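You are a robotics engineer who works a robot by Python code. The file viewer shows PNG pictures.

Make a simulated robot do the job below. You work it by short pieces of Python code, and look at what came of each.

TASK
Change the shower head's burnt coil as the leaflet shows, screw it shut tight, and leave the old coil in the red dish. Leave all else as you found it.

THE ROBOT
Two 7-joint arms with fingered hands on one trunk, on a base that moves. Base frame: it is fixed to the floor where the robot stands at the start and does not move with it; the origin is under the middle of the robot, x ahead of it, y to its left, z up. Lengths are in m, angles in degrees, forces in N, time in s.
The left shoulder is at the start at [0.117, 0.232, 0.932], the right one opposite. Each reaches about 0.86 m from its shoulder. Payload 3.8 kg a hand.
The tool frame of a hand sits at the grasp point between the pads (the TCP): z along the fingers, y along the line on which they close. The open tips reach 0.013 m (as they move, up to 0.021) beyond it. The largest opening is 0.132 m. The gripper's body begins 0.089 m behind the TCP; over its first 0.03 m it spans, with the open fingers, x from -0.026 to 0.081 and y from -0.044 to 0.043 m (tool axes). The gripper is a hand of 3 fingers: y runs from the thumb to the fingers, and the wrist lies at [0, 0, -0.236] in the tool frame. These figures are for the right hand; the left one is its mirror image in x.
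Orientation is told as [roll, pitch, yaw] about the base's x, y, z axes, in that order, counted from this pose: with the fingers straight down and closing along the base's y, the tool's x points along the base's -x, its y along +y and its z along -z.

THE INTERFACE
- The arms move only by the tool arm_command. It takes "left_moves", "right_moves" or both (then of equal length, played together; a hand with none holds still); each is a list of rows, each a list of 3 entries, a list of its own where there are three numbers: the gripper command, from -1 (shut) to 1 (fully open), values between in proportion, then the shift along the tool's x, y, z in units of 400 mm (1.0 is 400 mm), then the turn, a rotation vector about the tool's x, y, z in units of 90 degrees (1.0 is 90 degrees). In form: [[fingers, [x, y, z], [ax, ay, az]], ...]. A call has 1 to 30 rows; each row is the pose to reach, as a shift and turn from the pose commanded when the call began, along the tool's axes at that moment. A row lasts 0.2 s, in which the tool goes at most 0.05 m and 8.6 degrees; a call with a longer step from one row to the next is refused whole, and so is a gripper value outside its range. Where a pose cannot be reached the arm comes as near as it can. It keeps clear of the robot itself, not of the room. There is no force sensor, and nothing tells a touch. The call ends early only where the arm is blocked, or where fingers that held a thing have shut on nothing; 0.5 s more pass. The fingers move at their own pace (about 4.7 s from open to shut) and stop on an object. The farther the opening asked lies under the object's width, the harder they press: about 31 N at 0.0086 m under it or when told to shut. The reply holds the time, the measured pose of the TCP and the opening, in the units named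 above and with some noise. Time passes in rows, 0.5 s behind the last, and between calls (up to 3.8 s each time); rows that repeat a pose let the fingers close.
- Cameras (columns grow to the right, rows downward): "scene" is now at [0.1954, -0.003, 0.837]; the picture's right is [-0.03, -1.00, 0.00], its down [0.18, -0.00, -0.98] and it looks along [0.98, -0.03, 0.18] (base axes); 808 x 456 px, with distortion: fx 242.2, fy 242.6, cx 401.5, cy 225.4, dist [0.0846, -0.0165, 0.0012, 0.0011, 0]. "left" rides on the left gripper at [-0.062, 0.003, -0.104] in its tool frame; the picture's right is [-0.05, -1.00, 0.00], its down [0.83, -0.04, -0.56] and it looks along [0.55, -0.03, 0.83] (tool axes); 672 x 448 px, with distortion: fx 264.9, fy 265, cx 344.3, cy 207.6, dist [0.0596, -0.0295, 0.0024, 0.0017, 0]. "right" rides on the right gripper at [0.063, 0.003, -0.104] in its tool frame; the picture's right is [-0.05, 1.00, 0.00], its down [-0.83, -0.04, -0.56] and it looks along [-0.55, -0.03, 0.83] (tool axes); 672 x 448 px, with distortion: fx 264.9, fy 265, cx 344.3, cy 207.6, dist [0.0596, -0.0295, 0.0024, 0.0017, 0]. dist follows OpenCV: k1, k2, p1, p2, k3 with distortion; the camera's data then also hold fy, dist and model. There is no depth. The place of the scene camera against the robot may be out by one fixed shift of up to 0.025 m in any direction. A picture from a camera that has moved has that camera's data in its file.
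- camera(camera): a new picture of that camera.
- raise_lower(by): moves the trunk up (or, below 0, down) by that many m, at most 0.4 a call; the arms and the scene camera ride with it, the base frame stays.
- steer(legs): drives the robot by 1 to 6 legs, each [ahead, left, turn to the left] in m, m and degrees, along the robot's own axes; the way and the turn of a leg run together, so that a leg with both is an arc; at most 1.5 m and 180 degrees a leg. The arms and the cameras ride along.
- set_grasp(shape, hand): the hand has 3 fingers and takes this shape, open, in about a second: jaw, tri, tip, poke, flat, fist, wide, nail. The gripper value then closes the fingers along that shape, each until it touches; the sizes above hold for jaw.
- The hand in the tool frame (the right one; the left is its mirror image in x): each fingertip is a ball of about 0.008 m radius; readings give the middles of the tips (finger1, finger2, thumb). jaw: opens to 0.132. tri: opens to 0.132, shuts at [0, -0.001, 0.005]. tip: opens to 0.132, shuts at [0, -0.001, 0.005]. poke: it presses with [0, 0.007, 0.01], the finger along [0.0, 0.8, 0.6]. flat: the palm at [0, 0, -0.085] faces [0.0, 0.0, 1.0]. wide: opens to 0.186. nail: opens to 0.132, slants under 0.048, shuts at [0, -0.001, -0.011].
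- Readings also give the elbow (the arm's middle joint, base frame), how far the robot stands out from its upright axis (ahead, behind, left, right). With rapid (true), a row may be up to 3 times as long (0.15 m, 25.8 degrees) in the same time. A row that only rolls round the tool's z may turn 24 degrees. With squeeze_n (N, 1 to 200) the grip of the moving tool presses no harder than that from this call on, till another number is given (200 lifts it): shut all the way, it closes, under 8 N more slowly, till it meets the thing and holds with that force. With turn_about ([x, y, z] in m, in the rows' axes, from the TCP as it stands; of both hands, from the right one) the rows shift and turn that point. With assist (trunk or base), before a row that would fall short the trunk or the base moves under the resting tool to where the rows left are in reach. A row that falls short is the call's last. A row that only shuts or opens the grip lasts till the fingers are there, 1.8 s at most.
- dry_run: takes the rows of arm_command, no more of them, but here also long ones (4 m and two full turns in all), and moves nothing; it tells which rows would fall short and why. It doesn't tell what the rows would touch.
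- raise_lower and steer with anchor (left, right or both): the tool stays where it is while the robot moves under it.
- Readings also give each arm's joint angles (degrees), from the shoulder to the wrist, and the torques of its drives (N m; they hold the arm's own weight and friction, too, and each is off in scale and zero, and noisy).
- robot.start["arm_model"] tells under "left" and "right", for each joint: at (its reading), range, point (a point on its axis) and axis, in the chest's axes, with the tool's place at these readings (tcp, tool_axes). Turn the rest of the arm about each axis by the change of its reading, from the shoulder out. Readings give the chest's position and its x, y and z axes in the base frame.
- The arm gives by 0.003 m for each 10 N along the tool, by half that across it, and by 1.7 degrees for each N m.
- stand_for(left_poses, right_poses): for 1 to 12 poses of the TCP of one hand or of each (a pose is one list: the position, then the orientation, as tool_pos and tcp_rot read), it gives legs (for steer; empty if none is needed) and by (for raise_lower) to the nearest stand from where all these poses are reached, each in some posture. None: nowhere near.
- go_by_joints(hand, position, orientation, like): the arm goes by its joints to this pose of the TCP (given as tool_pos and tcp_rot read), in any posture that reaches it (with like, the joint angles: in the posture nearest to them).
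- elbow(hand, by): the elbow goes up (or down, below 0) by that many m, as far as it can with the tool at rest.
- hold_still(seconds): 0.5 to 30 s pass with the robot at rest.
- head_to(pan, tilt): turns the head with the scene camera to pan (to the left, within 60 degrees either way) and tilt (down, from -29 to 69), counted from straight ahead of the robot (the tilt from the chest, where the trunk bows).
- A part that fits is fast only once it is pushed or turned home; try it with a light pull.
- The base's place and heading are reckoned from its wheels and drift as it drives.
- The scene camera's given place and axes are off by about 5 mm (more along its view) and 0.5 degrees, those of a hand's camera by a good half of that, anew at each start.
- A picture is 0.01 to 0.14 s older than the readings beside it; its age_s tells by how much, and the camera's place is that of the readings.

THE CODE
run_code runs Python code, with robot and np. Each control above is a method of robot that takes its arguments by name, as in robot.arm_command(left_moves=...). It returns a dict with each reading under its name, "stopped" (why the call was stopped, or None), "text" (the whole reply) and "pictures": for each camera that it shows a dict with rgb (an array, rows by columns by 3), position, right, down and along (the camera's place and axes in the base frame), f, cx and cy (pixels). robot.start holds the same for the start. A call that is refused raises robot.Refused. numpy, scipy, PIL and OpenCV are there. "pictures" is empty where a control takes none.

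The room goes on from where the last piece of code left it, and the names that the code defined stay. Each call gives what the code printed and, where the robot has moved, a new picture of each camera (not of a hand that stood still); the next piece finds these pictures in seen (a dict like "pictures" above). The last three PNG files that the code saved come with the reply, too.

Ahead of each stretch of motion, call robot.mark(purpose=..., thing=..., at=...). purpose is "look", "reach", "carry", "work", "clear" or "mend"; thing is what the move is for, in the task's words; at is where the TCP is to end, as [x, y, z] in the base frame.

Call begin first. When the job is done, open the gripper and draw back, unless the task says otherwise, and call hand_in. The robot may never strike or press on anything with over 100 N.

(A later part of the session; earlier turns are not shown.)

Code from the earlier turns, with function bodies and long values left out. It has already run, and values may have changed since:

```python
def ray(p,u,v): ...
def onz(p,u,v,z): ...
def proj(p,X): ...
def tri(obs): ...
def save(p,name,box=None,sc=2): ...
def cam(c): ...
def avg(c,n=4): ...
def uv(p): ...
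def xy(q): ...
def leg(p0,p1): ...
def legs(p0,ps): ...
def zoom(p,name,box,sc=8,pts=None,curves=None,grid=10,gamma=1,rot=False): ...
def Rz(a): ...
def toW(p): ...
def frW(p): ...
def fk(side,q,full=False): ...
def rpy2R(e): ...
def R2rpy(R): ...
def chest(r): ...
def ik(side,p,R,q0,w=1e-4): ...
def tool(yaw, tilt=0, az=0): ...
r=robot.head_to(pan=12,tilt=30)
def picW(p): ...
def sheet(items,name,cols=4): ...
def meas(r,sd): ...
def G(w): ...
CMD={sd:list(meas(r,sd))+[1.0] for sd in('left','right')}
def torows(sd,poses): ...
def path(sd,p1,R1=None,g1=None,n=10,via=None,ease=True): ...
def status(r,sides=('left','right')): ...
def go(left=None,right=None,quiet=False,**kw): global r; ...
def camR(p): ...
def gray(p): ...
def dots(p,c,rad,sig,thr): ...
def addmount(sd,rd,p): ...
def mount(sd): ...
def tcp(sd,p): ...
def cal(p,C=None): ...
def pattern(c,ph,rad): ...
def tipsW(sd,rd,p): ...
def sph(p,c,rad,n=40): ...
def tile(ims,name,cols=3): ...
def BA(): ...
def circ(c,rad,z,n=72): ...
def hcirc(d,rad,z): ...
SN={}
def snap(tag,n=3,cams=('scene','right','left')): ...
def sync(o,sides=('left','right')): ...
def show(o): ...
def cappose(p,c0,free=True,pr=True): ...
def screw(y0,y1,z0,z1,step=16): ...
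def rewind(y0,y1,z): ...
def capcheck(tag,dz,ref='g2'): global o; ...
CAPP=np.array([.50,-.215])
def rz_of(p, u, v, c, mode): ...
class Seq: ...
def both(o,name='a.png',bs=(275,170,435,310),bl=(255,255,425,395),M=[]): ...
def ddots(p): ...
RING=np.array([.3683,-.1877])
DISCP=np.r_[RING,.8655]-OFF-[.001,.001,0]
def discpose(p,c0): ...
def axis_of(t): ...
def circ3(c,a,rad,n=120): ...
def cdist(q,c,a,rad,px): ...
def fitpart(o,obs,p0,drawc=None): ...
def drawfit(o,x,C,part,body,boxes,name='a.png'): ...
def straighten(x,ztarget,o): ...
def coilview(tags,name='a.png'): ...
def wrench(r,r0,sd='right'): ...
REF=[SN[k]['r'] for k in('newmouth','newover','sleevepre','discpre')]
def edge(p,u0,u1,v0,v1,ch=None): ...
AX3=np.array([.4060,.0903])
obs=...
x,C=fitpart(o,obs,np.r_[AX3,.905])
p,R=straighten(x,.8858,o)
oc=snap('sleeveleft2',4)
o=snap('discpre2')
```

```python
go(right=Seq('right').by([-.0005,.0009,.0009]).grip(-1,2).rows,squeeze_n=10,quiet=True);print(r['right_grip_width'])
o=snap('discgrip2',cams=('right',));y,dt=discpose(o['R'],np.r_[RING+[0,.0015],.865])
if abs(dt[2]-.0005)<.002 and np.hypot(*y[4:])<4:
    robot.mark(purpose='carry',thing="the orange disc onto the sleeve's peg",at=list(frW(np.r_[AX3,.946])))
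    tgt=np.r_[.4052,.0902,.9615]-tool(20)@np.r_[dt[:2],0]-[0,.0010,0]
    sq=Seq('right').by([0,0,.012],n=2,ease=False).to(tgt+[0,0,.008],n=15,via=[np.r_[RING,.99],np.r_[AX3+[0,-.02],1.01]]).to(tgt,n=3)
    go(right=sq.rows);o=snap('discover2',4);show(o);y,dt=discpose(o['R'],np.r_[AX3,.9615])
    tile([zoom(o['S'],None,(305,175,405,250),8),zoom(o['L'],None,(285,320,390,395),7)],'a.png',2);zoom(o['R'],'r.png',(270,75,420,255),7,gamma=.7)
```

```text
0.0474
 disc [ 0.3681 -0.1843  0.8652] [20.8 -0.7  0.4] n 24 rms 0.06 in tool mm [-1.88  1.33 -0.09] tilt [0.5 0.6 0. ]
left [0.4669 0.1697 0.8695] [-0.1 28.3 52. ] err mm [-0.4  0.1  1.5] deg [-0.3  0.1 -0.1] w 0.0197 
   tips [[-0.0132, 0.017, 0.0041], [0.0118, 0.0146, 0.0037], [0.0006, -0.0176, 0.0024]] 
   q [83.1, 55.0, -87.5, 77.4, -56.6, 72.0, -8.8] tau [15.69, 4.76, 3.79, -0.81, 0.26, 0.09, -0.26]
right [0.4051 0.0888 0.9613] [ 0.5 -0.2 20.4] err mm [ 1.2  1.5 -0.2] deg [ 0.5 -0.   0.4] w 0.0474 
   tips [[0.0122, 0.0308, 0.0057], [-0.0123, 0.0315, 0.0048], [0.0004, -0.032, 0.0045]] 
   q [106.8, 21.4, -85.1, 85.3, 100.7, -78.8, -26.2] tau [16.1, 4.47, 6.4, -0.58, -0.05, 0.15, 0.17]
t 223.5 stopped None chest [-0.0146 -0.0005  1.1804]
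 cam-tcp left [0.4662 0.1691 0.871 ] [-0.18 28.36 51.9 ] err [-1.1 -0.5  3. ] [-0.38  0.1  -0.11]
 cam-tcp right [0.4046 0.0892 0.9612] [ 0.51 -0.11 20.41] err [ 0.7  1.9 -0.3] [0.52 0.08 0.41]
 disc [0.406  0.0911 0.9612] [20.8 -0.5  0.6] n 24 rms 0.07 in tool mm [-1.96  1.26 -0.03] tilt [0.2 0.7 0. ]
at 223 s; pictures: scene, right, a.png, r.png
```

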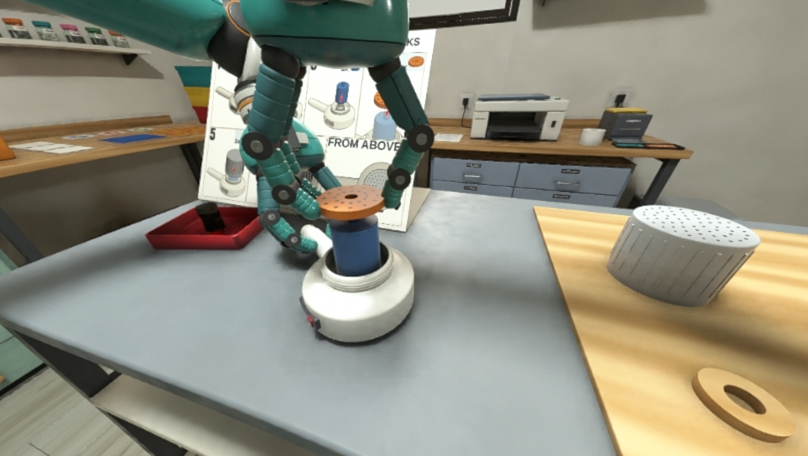

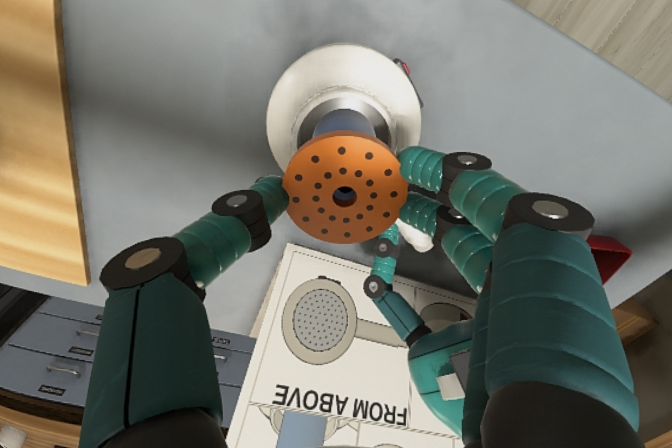

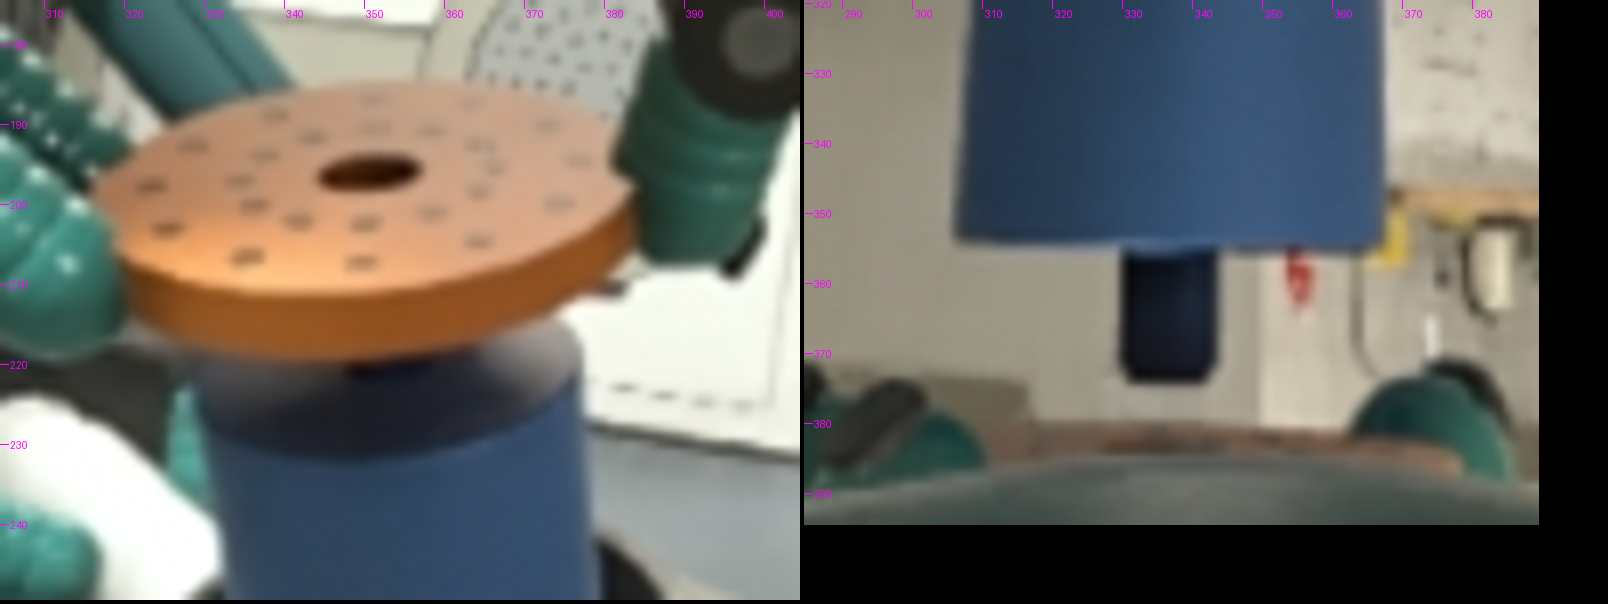

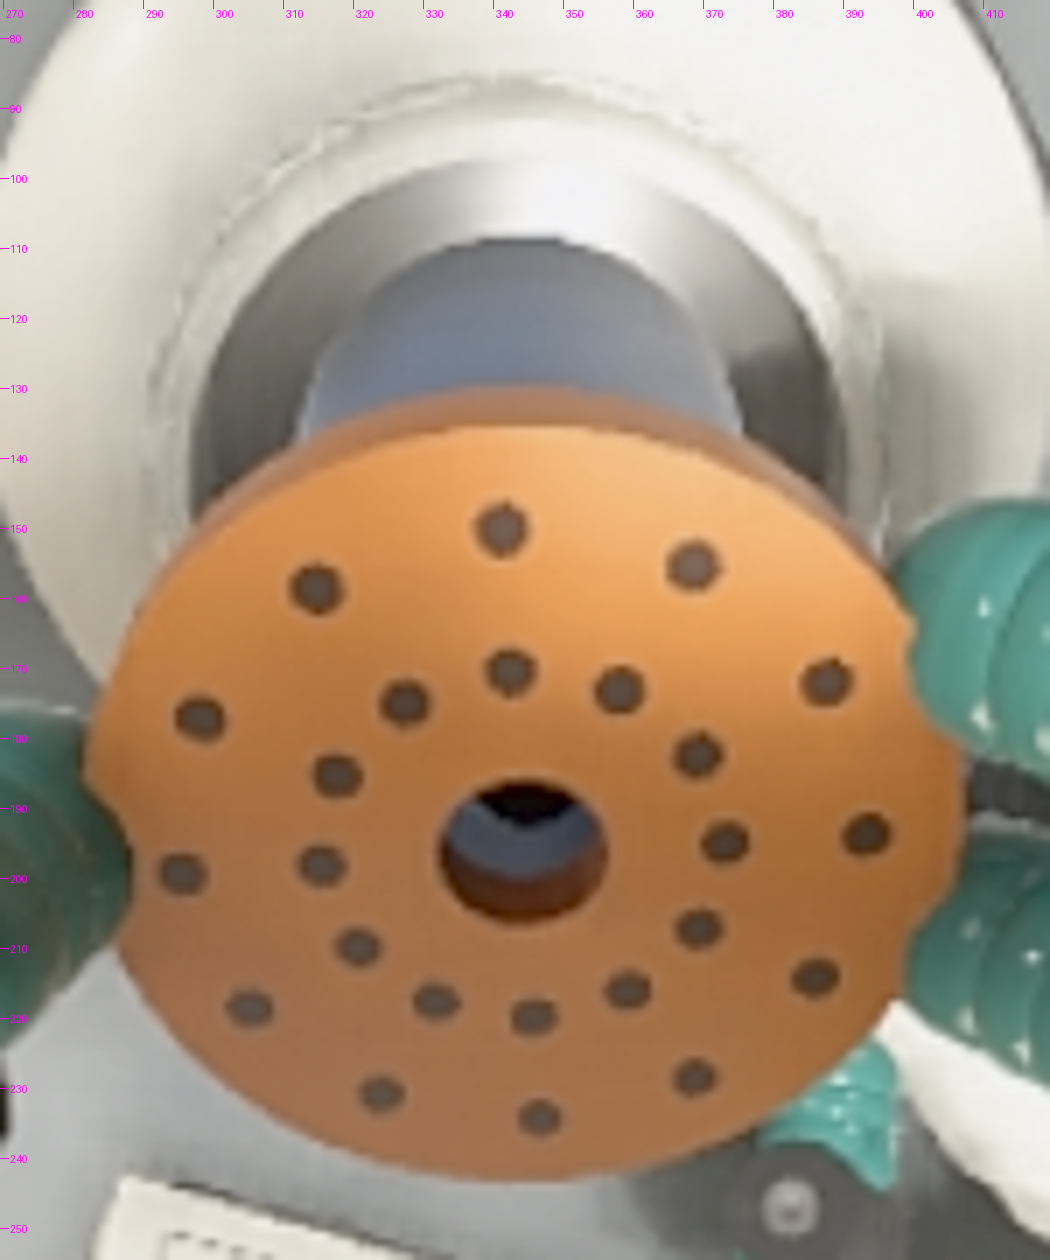

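```python
q=cal(o['R']);u=np.array([np.cos(np.radians(20)),np.sin(np.radians(20))])
c1=onz(q,344.5,192.3,.9497)[:2]-.0042*u;c2=onz(q,343,108.3,.886)[:2]+.0212*u
print(c1,c2,y[:2],'L',rz_of(o['L'],336.6,370,AX3,'sil'),rz_of(o['L'],378.6,385,AX3,'sil')[0]+.0278,'S',rz_of(o['S'],350.8,196,AX3,'sil'),rz_of(oc['S'],352.3,208.6,AX3,'sil'))
dl=(c1+c2)/2-y[:2];print(dl)
if np.linalg.norm(dl)<.0025:
    go(right=Seq('right').by(np.r_[dl,-.002]).by([0,0,-.0142],n=7,ease=False).rows);o=snap('discin',4);show(o);print(wrench(r,REF).round(1));discpose(o['R'],np.r_[AX3,.946])
    tile([zoom(SN[k]['L'],None,(280,280,400,385),6) for k in('capup','discin')]+[zoom(SN[k]['R'],None,(280,125,410,250),5.5) for k in('discgrip','discin')],'a.png',2)
```

```text
[0.4062 0.0912] [0.4066 0.092 ] [0.406  0.0911] L (-0.0002, 0.9487) 0.0002999999999999982 S (-0.0001, 0.9609) (-0.0002, 0.949)
[0.0005 0.0005]
left [0.4668 0.1697 0.8696] [-0.1 28.3 52. ] err mm [-0.5  0.2  1.6] deg [-0.3  0.1 -0.1] w 0.0197 
   tips [[-0.0132, 0.017, 0.0041], [0.0118, 0.0146, 0.0037], [0.0006, -0.0176, 0.0024]] 
   q [83.1, 55.0, -87.5, 77.4, -56.6, 71.9, -8.8] tau [15.16, 4.88, 3.93, -1.02, 0.37, 0.12, -0.32]
right [0.4033 0.0887 0.9455] [ 0.5 -0.2 20.4] err mm [-1.   0.9  0.2] deg [ 0.5 -0.   0.4] w 0.0474 
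   tips [[0.0122, 0.0308, 0.0057], [-0.0123, 0.0315, 0.0048], [0.0004, -0.032, 0.0045]] 
   q [105.3, 20.9, -85.9, 85.5, 99.1, -77.6, -25.8] tau [15.35, 3.84, 5.78, -0.4, -0.14, 0.03, 0.11]
t 225.3 stopped None chest [-0.0147 -0.0006  1.1804]
 cam-tcp left [0.4662 0.1691 0.871 ] [-0.19 28.35 51.9 ] err [-1.  -0.4  3. ] [-0.37  0.08 -0.11]
 cam-tcp right [0.4032 0.089  0.946 ] [ 0.53 -0.16 20.36] err [-1.2  1.2  0.7] [0.55 0.04 0.36]
[-0.2  0.2  2.5]
 disc [0.4045 0.0908 0.9465] [20.8 -0.1  0.3] n 24 rms 0.06 in tool mm [-1.9   1.23 -0.49] tilt [0.  0.3 0. ]
at 225 s; pictures: scene, right, a.png
```

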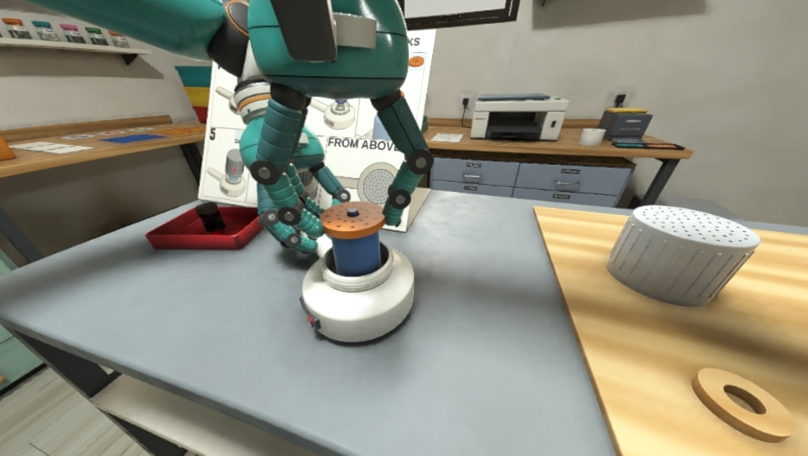

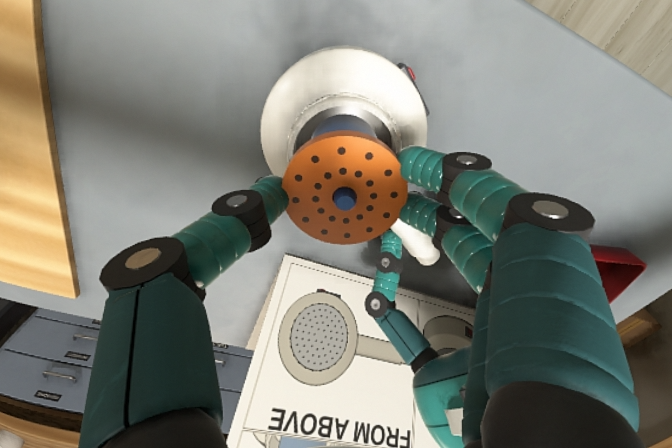

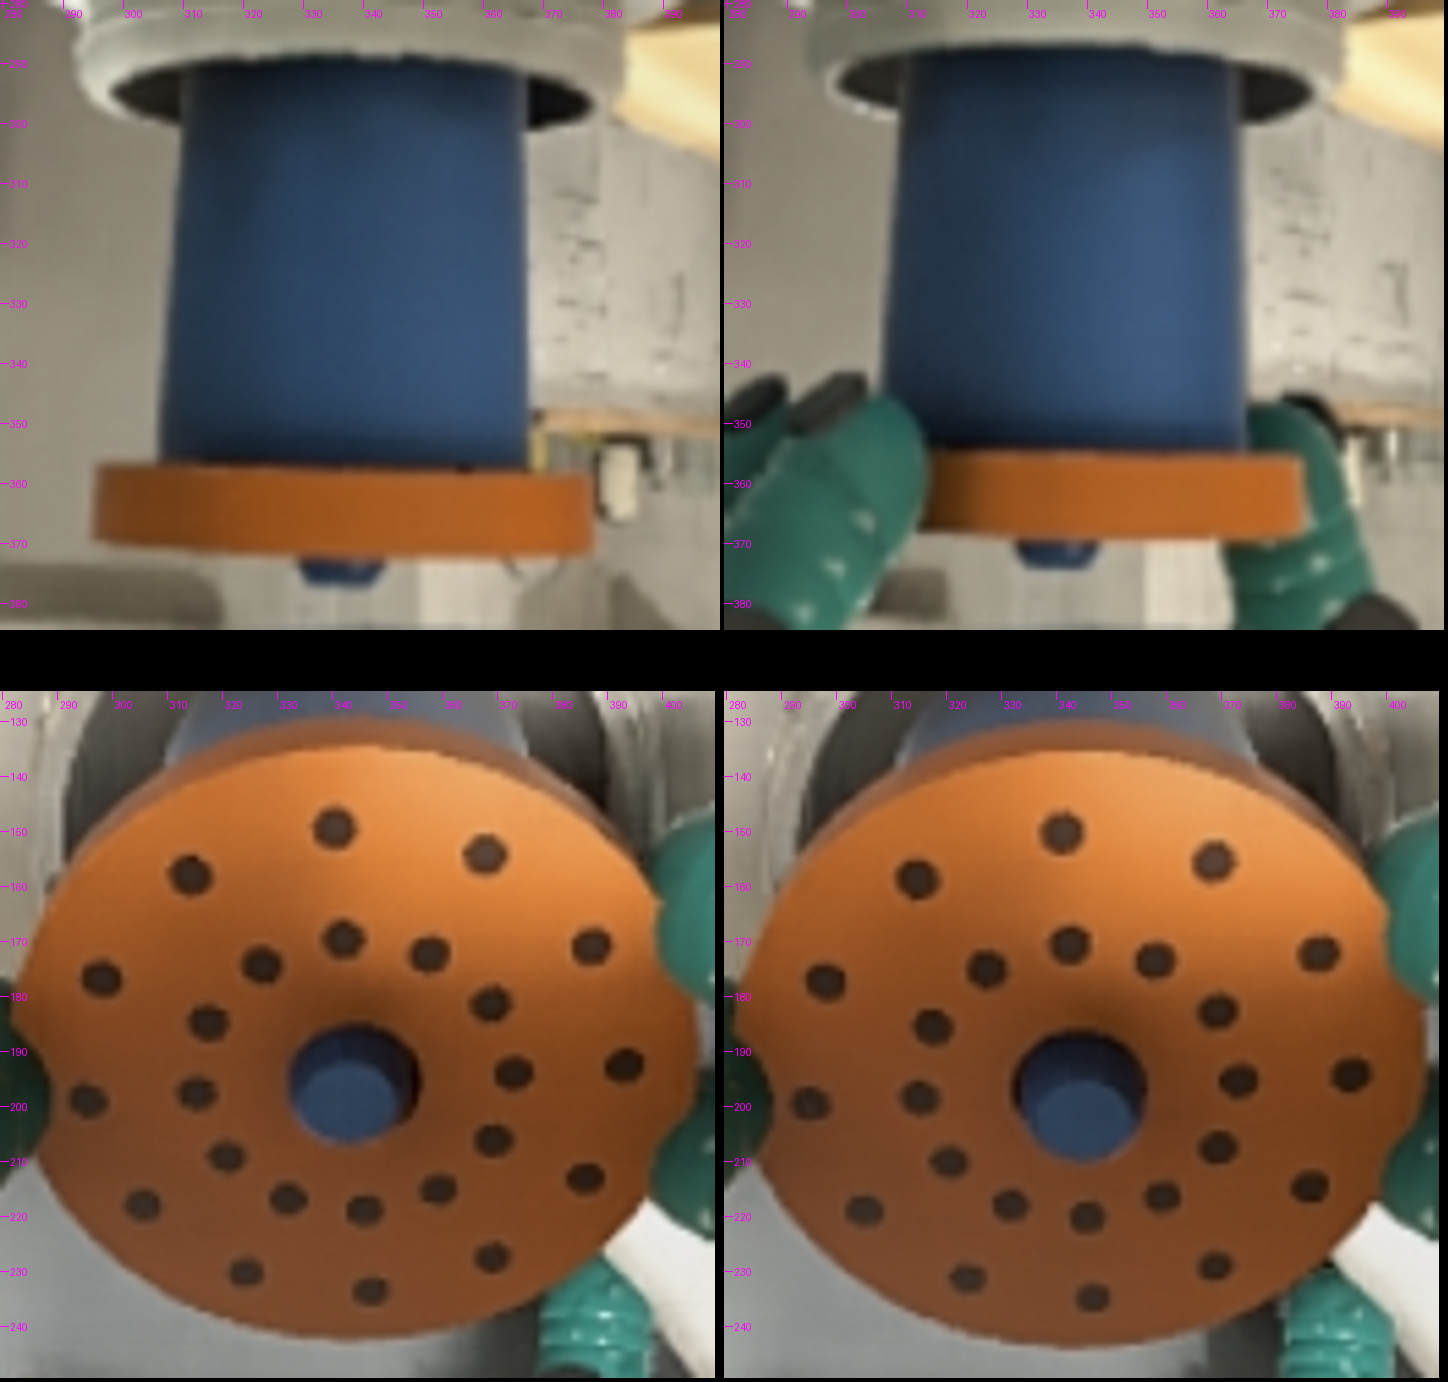

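```python
robot.mark(purpose='clear',thing="the orange disc",at=list(frW(CMD['right'][0]+[0,0,.03])))
go(right=Seq('right').by([.0007,0,.0003]).grip(G(.076)).by([0,0,.03],n=3,ease=False).rows,quiet=True)
oc=snap('discleft2');discpose(oc['R'],np.r_[AX3,.946])
tile([zoom(SN[k]['S'],None,(305,190,400,295),6) for k in('capdown','discleft2')]+[zoom(SN[k]['L'],None,(285,280,390,385),6) for k in('capdown','discleft2')],'a.png',2)
GC2=np.array([.5003,-.2152,.8985])
robot.mark(purpose='reach',thing="the shower head's cap",at=list(frW(GC2)))
go(right=Seq('right').to(GC2+[0,0,.02],tool(92),G(.104),n=16,via=[[.41,.05,1.01],np.r_[CAPP,1.02],np.r_[CAPP,.97]]).to(GC2,n=4).rows,squeeze_n=200)
o=snap('cappre2');show(o)
for c in'RS':cappose(o[c],np.r_[CAPP,.918])
```

```text
disc [0.4054 0.0908 0.9459] [20.7 -0.3  0.2] n 24 rms 0.06 in tool mm [-0.92  0.87 29.34] tilt [0.2 0.3 0. ]
left [0.4669 0.1697 0.8695] [-0.1 28.3 52. ] err mm [-0.4  0.1  1.5] deg [-0.3  0.1 -0.1] w 0.0197 
   tips [[-0.0132, 0.017, 0.0041], [0.0118, 0.0146, 0.0037], [0.0006, -0.0176, 0.0024]] 
   q [83.2, 55.1, -87.5, 77.5, -56.6, 72.0, -8.8] tau [15.88, 5.28, 3.48, -0.88, 0.28, 0.08, -0.27]
right [ 0.5012 -0.2134  0.8972] [ 0.  -0.2 92.1] err mm [ 0.9  1.8 -1.3] deg [0.2 0.  0.1] w 0.1033 
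   tips [[0.0117, 0.06, 0.0059], [-0.0122, 0.0595, 0.0059], [0.0003, -0.0609, 0.0039]] 
   q [87.5, 57.7, -84.2, 90.9, 93.1, -75.9, -131.2] tau [17.1, 4.93, 6.57, 0.39, -0.12, 0.14, 0.21]
t 231.9 stopped None chest [-0.0143 -0.0005  1.1803]
 cam-tcp left [0.4662 0.1691 0.8709] [-0.18 28.38 51.89] err [-1.1 -0.4  2.9] [-0.39  0.11 -0.12]
 cam-tcp right [ 0.5004 -0.2125  0.8975] [ 0.08 -0.23 92.13] err [ 0.1  2.7 -1. ] [0.22 0.09 0.13]
 cap R [ 0.4998 -0.2134  0.9189] ph,tilt [41.71 -0.21 -0.22] n 60 rms 0.07
   in tool mm [  0.75   0.64 -21.4 ] ph-yaw 9.6 tilt [ 0.2  0.2 -0. ]
 cap S [ 0.4995 -0.2139  0.9185] ph,tilt [41.6   0.13  0.09] n 52 rms 0.18
at 232 s; pictures: scene, right, a.png
```

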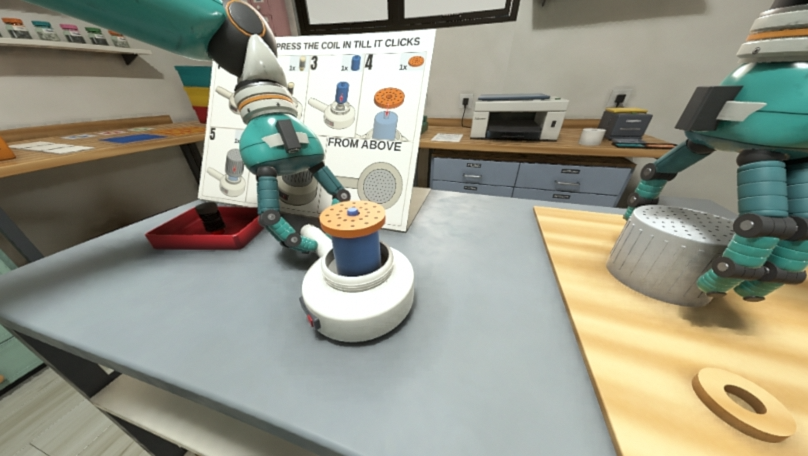

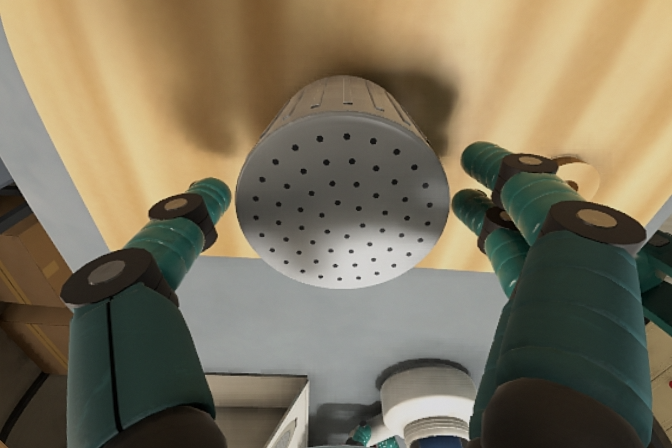

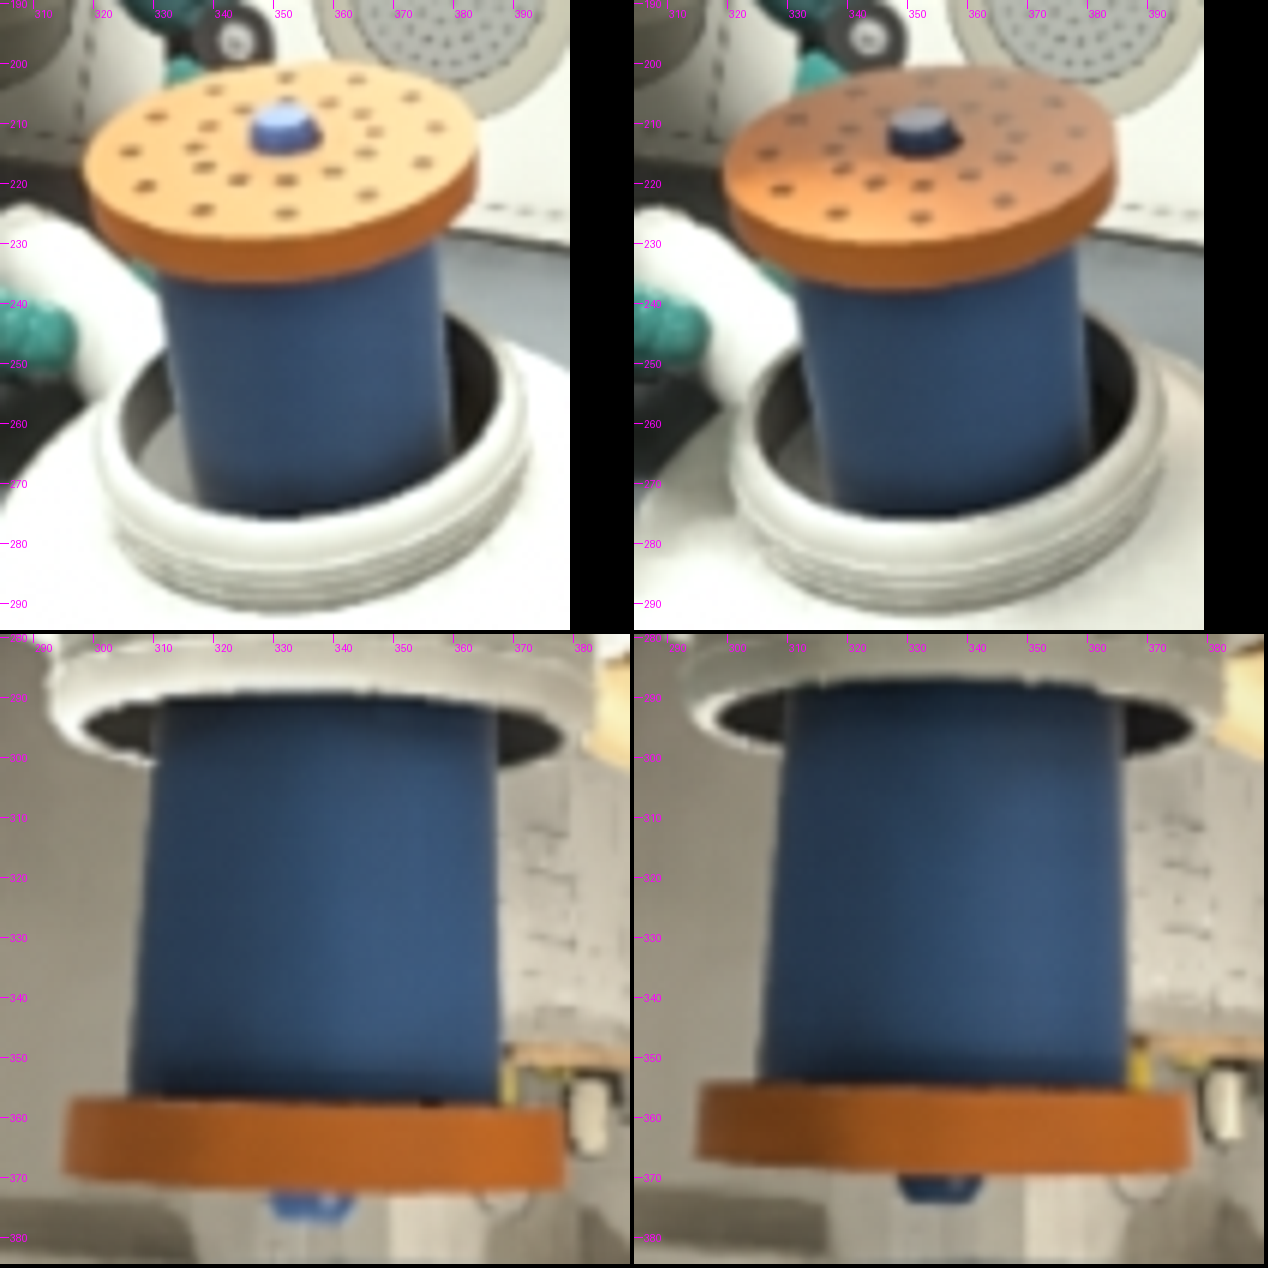

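```python
go(right=Seq('right').by([-.0006,-.0006,0]).grip(-1,2).rows,quiet=True);print(r['right_grip_width'])
o=snap('capgrip2',cams=('right',));cappose(o['R'],np.r_[CAPP,.918])
CX=np.array([.4055,.0893])
robot.mark(purpose='carry',thing="the shower head's cap onto the body",at=list(frW(np.r_[CX,.942])))
sq=Seq('right').by([0,0,.015],n=2,ease=False).to(np.r_[CX,1.018],tool(156),n=19,via=[np.r_[CAPP,1.06],np.r_[CX+[.01,-.04],1.07]]).to(np.r_[CX,1.006],n=3)
d=robot.dry_run(right_moves=torows('right',sq.rows))['text'];print(d)
if d.startswith('every'):
    go(right=sq.rows);o=snap('capover2',4);show(o);y,_=cappose(o['R'],np.r_[AX3,1.027])
    tile([zoom(o['S'],None,(285,140,425,300),5.5,curves=[proj(cal(o['S']),circ(AX3,.039,y[2]-.070))]),zoom(o['L'],None,(260,270,420,400),5)],'a.png',2)
```

```text
0.0692
 cap R [ 0.499  -0.2128  0.9192] ph,tilt [42.03  0.09 -0.51] n 60 rms 0.06
   in tool mm [ -0.49  -0.08 -21.79] ph-yaw 10.0 tilt [ 0.5 -0.1 -0. ]
every row is in reach
right fingertips at the last pose, as now bent (base frame): [[-4.306, -0.288, 1.001], [-4.306, -0.312, 1.001], [-4.394, -0.3, 1.002]]
left [0.4668 0.1697 0.8695] [-0.1 28.3 52. ] err mm [-0.5  0.2  1.5] deg [-0.3  0.1 -0.1] w 0.0202 
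   tips [[-0.0132, 0.017, 0.0041], [0.0118, 0.0146, 0.0037], [0.0006, -0.0176, 0.0024]] 
   q [83.0, 54.9, -87.5, 77.2, -56.5, 71.9, -8.9] tau [15.55, 5.37, 3.72, -0.98, 0.23, 0.02, -0.32]
right [0.4061 0.0904 1.0051] [ -0.2   0.  156.3] err mm [ 0.6  1.1 -0.9] deg [ 0.2 -0.1  0.3] w 0.0692 
   tips [[0.0127, 0.042, 0.0059], [-0.0121, 0.0421, 0.0051], [-0.0003, -0.0461, 0.004]] 
   q [105.9, 21.5, -76.5, 84.0, 98.9, -87.7, -162.2] tau [17.26, 5.63, 7.12, 0.03, -0.02, -0.07, 0.15]
t 239.8 stopped None chest [-0.015  -0.0005  1.1807]
 cam-tcp left [0.4667 0.1707 0.8695] [-0.13 28.33 52.04] err [-0.6  1.1  1.5] [-0.33  0.11  0.  ]
 cam-tcp right [0.4065 0.0927 1.0055] [ -0.22   0.11 156.28] err [ 1.   3.4 -0.5] [ 0.16 -0.19  0.28]
 cap R [0.406  0.0929 1.0273] ph,tilt [46.25  0.63 -0.54] n 60 rms 0.07
   in tool mm [ -0.52  -0.14 -21.79] ph-yaw 10.0 tilt [0.8 0.2 0. ]
at 240 s; pictures: scene, right, a.png
```

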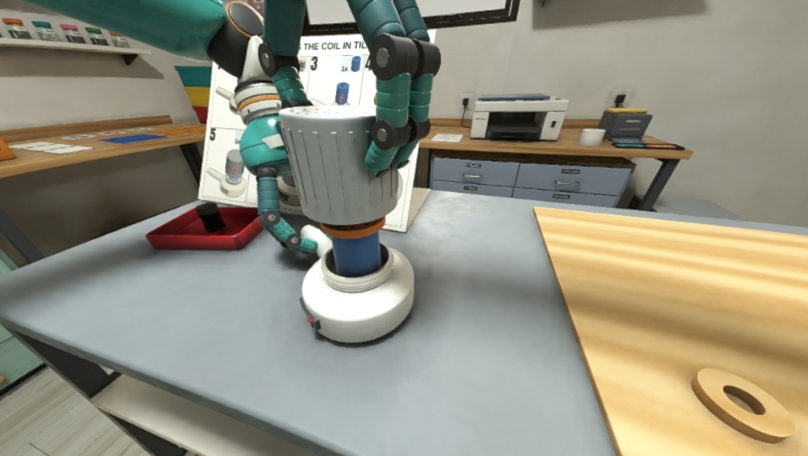

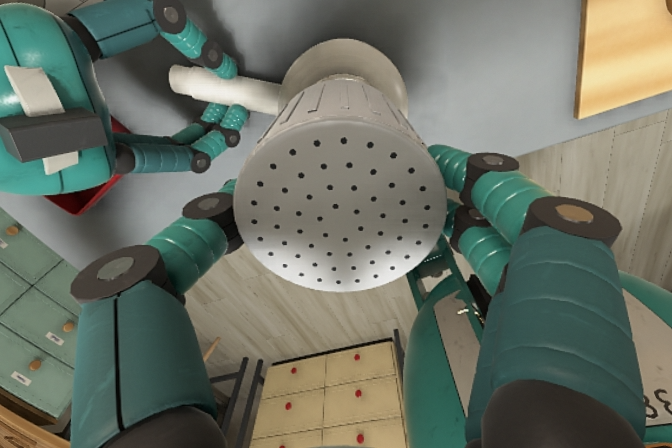

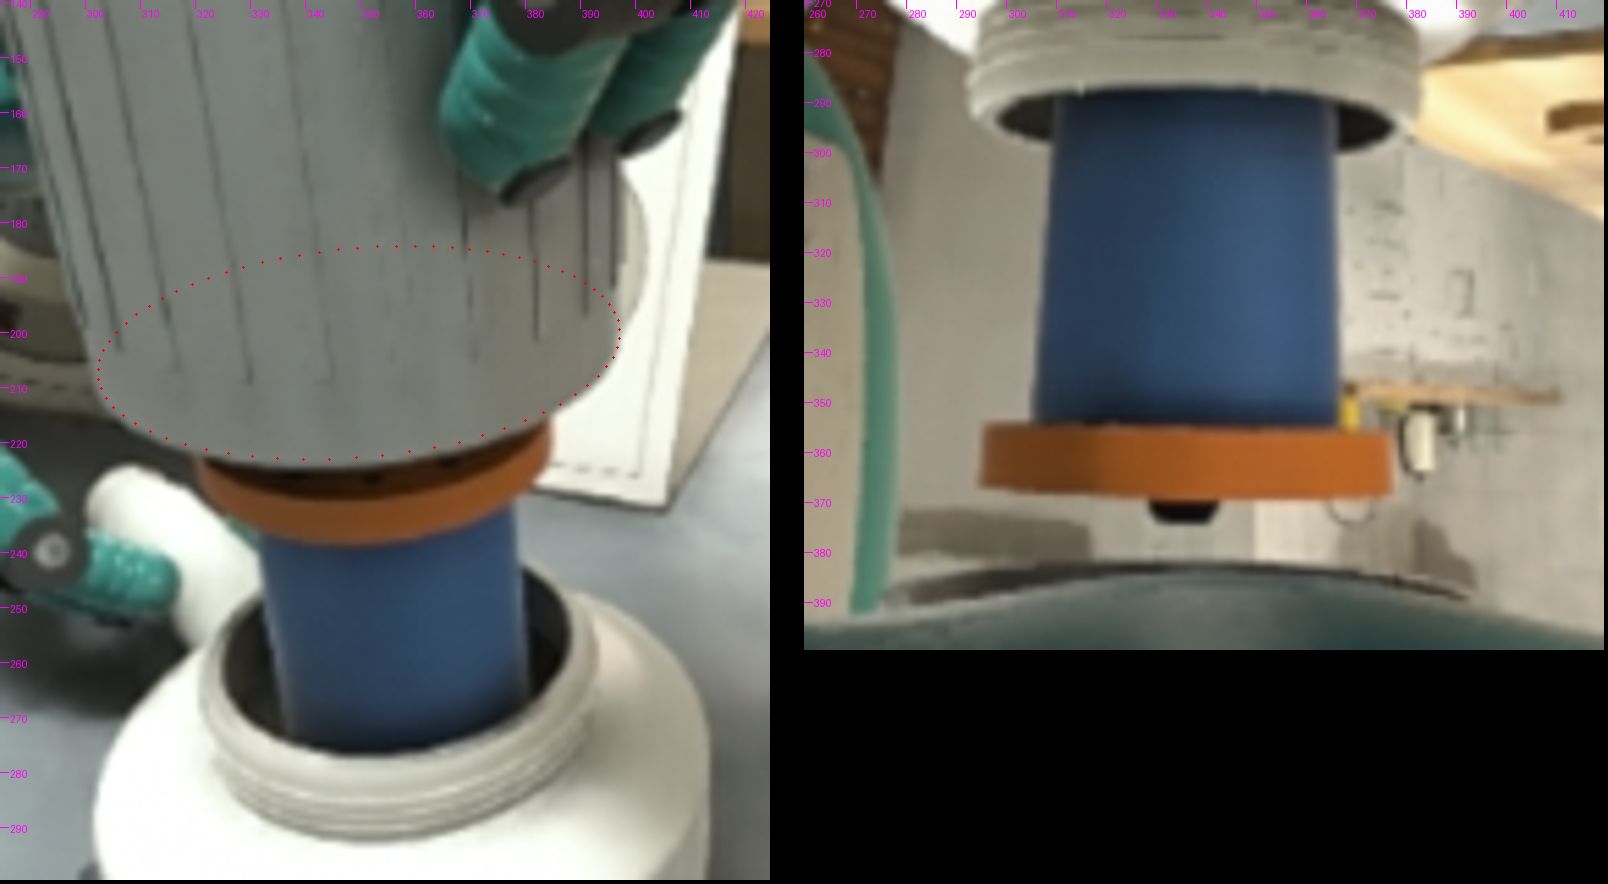

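```python
go(right=Seq('right').to(np.r_[CX,.9525],n=8).rows);o=snap('capmouth',4);show(o)
for c in'RS':y,_=cappose(o[c],np.r_[AX3,.974])
tile([zoom(o['S'],None,(295,200,425,310),6),zoom(o['L'],None,(270,250,410,350),5.5)],'a.png',2);zoom(o['R'],'r.png',(240,25,450,160),6)
```

```text
left [0.4669 0.1697 0.8695] [-0.1 28.3 51.9] err mm [-0.4  0.1  1.5] deg [-0.3  0.1 -0.2] w 0.0202 
   tips [[-0.0132, 0.017, 0.0041], [0.0118, 0.0146, 0.0037], [0.0, -0.0185, 0.0021]] 
   q [83.0, 54.9, -87.5, 77.3, -56.5, 71.9, -8.9] tau [15.51, 5.28, 3.74, -0.73, 0.29, 0.06, -0.26]
right [0.4059 0.0914 0.9512] [ -0.1   0.  156.3] err mm [ 0.4  2.1 -1.3] deg [ 0.1 -0.   0.3] w 0.0692 
   tips [[0.0127, 0.042, 0.0059], [-0.0121, 0.0421, 0.0051], [-0.0003, -0.0461, 0.004]] 
   q [102.0, 19.8, -80.4, 84.2, 95.2, -83.1, -161.6] tau [16.71, 5.07, 6.74, 0.53, -0.13, 0.15, 0.23]
t 241.8 stopped None chest [-0.0148 -0.0006  1.1806]
 cam-tcp left [0.4667 0.1706 0.8696] [-0.15 28.32 52.01] err [-0.5  1.1  1.6] [-0.33  0.1  -0.02]
 cam-tcp right [0.4061 0.0922 0.9521] [ -0.14   0.16 156.23] err [ 0.6  2.9 -0.4] [ 0.07 -0.2   0.23]
 cap R [0.4056 0.0925 0.9739] ph,tilt [46.2   0.54 -0.55] n 60 rms 0.07
   in tool mm [ -0.52  -0.15 -21.8 ] ph-yaw 10.0 tilt [0.7 0.3 0. ]
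 cap S [0.4068 0.0909 0.9736] ph,tilt [46.24  0.53 -0.24] n 52 rms 0.13
at 242 s; pictures: scene, right, a.png, r.png
```

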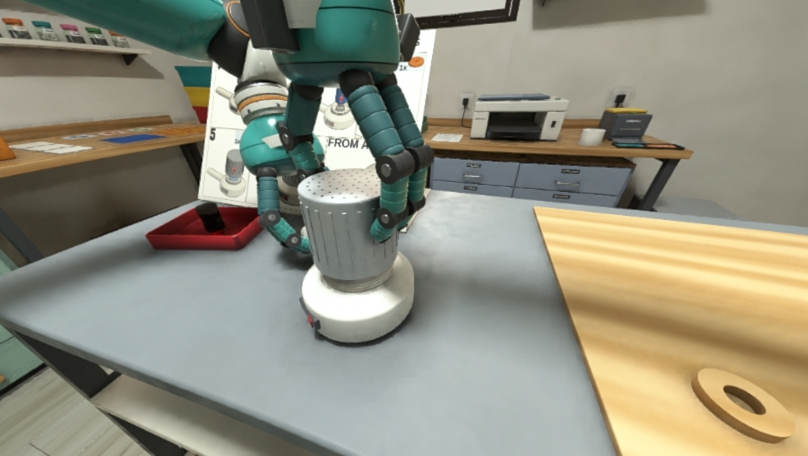

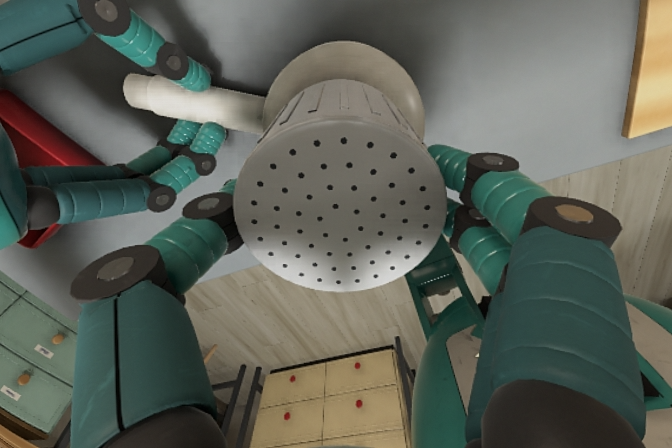

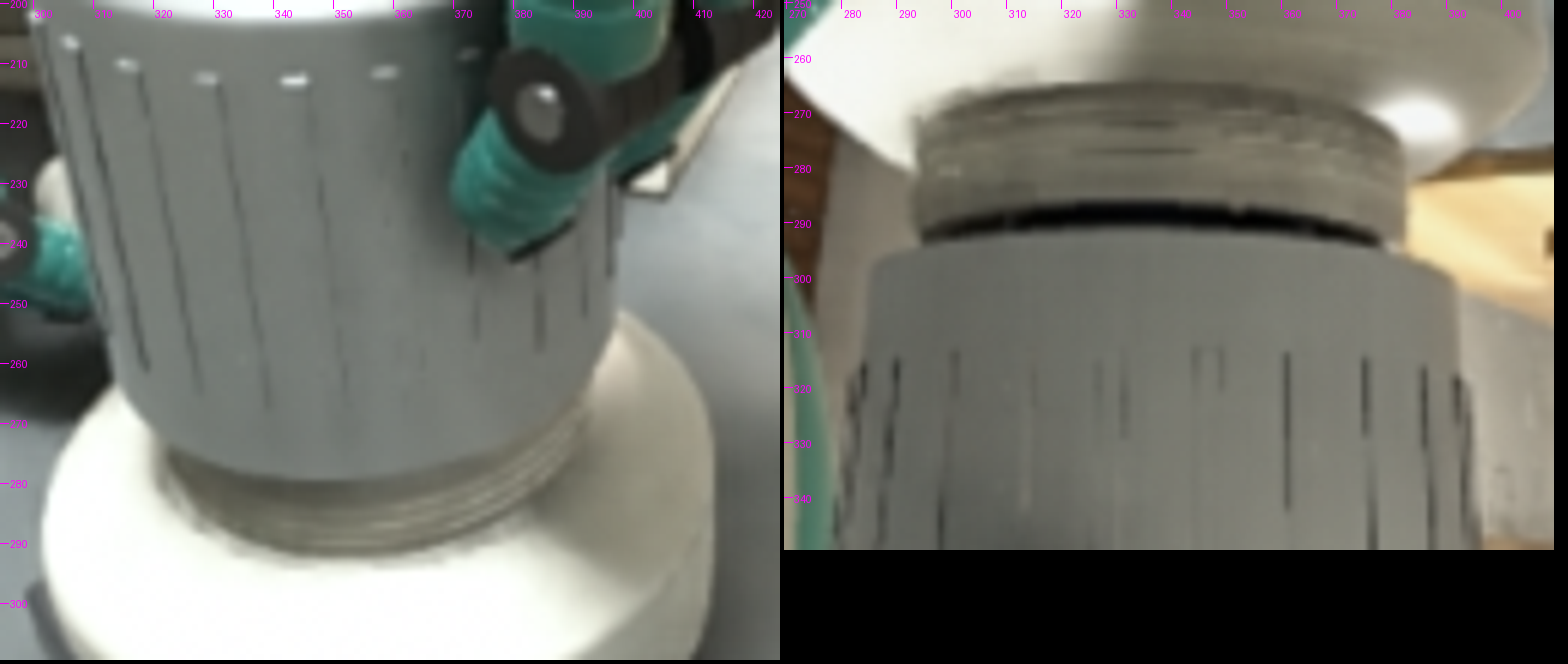

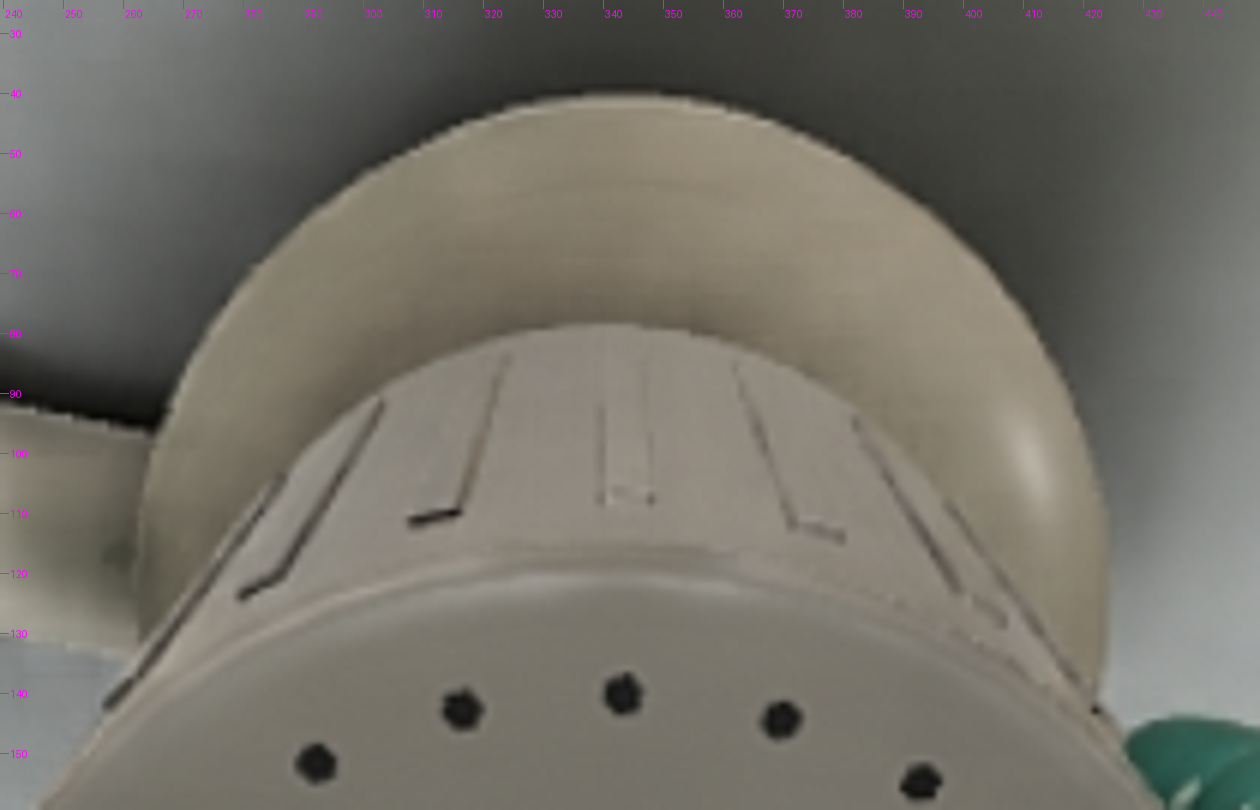

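```python
CX=CX+[-.0010,-.0011]
go(right=Seq('right').to(np.r_[CX,.9515]).to(np.r_[CX,.9412],n=5,ease=False).rows)
REFC=[SN[k]['r'] for k in('capmouth','u921')];print(wrench(r,REFC).round(1))
capcheck('c0',.008,'u791')
```

```text
left [0.4672 0.1694 0.8693] [-0.1 28.4 51.9] err mm [-0.1 -0.2  1.3] deg [-0.4  0.2 -0.2] w 0.0202 
   tips [[-0.0132, 0.017, 0.0041], [0.0118, 0.0146, 0.0037], [0.0, -0.0185, 0.0021]] 
   q [83.0, 54.9, -87.5, 77.3, -56.5, 72.0, -8.8] tau [15.53, 5.48, 2.92, -1.38, -0.24, -0.02, -0.22]
right [0.4039 0.0905 0.9411] [ -0.1   0.1 156.2] err mm [-0.6  2.3 -0.1] deg [ 0.1 -0.1  0.2] w 0.0692 
   tips [[0.0115, 0.0404, 0.0054], [-0.0123, 0.0404, 0.0048], [-0.0003, -0.0461, 0.004]] 
   q [101.0, 19.8, -81.0, 85.0, 94.1, -82.3, -161.1] tau [16.67, 3.87, 5.94, 1.02, 0.51, -0.36, 0.23]
t 243.3 stopped None chest [-0.0148 -0.0004  1.1807]
[ 2.5  1.7 -0.1]
 cam-tcp left [0.4664 0.1702 0.87  ] [-0.14 28.4  51.99] err [-0.9  0.6  2. ] [-0.39  0.14 -0.04]
 cam-tcp right [0.4044 0.0888 0.9412] [ -0.21   0.02 156.18] err [-0.1  0.6 -0. ] [ 0.18 -0.1   0.18]
 cap R [0.404  0.0894 0.9631] ph,tilt [46.22  0.24 -0.31] n 60 rms 0.06
   in tool mm [ -0.53  -0.52 -21.92] ph-yaw 10.0 tilt [ 0.3  0.2 -0. ]
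 cap S [0.4048 0.0897 0.9632] ph,tilt [46.22  0.2  -0.19] n 51 rms 0.11
at 243 s; pictures: scene, right, a.png
```

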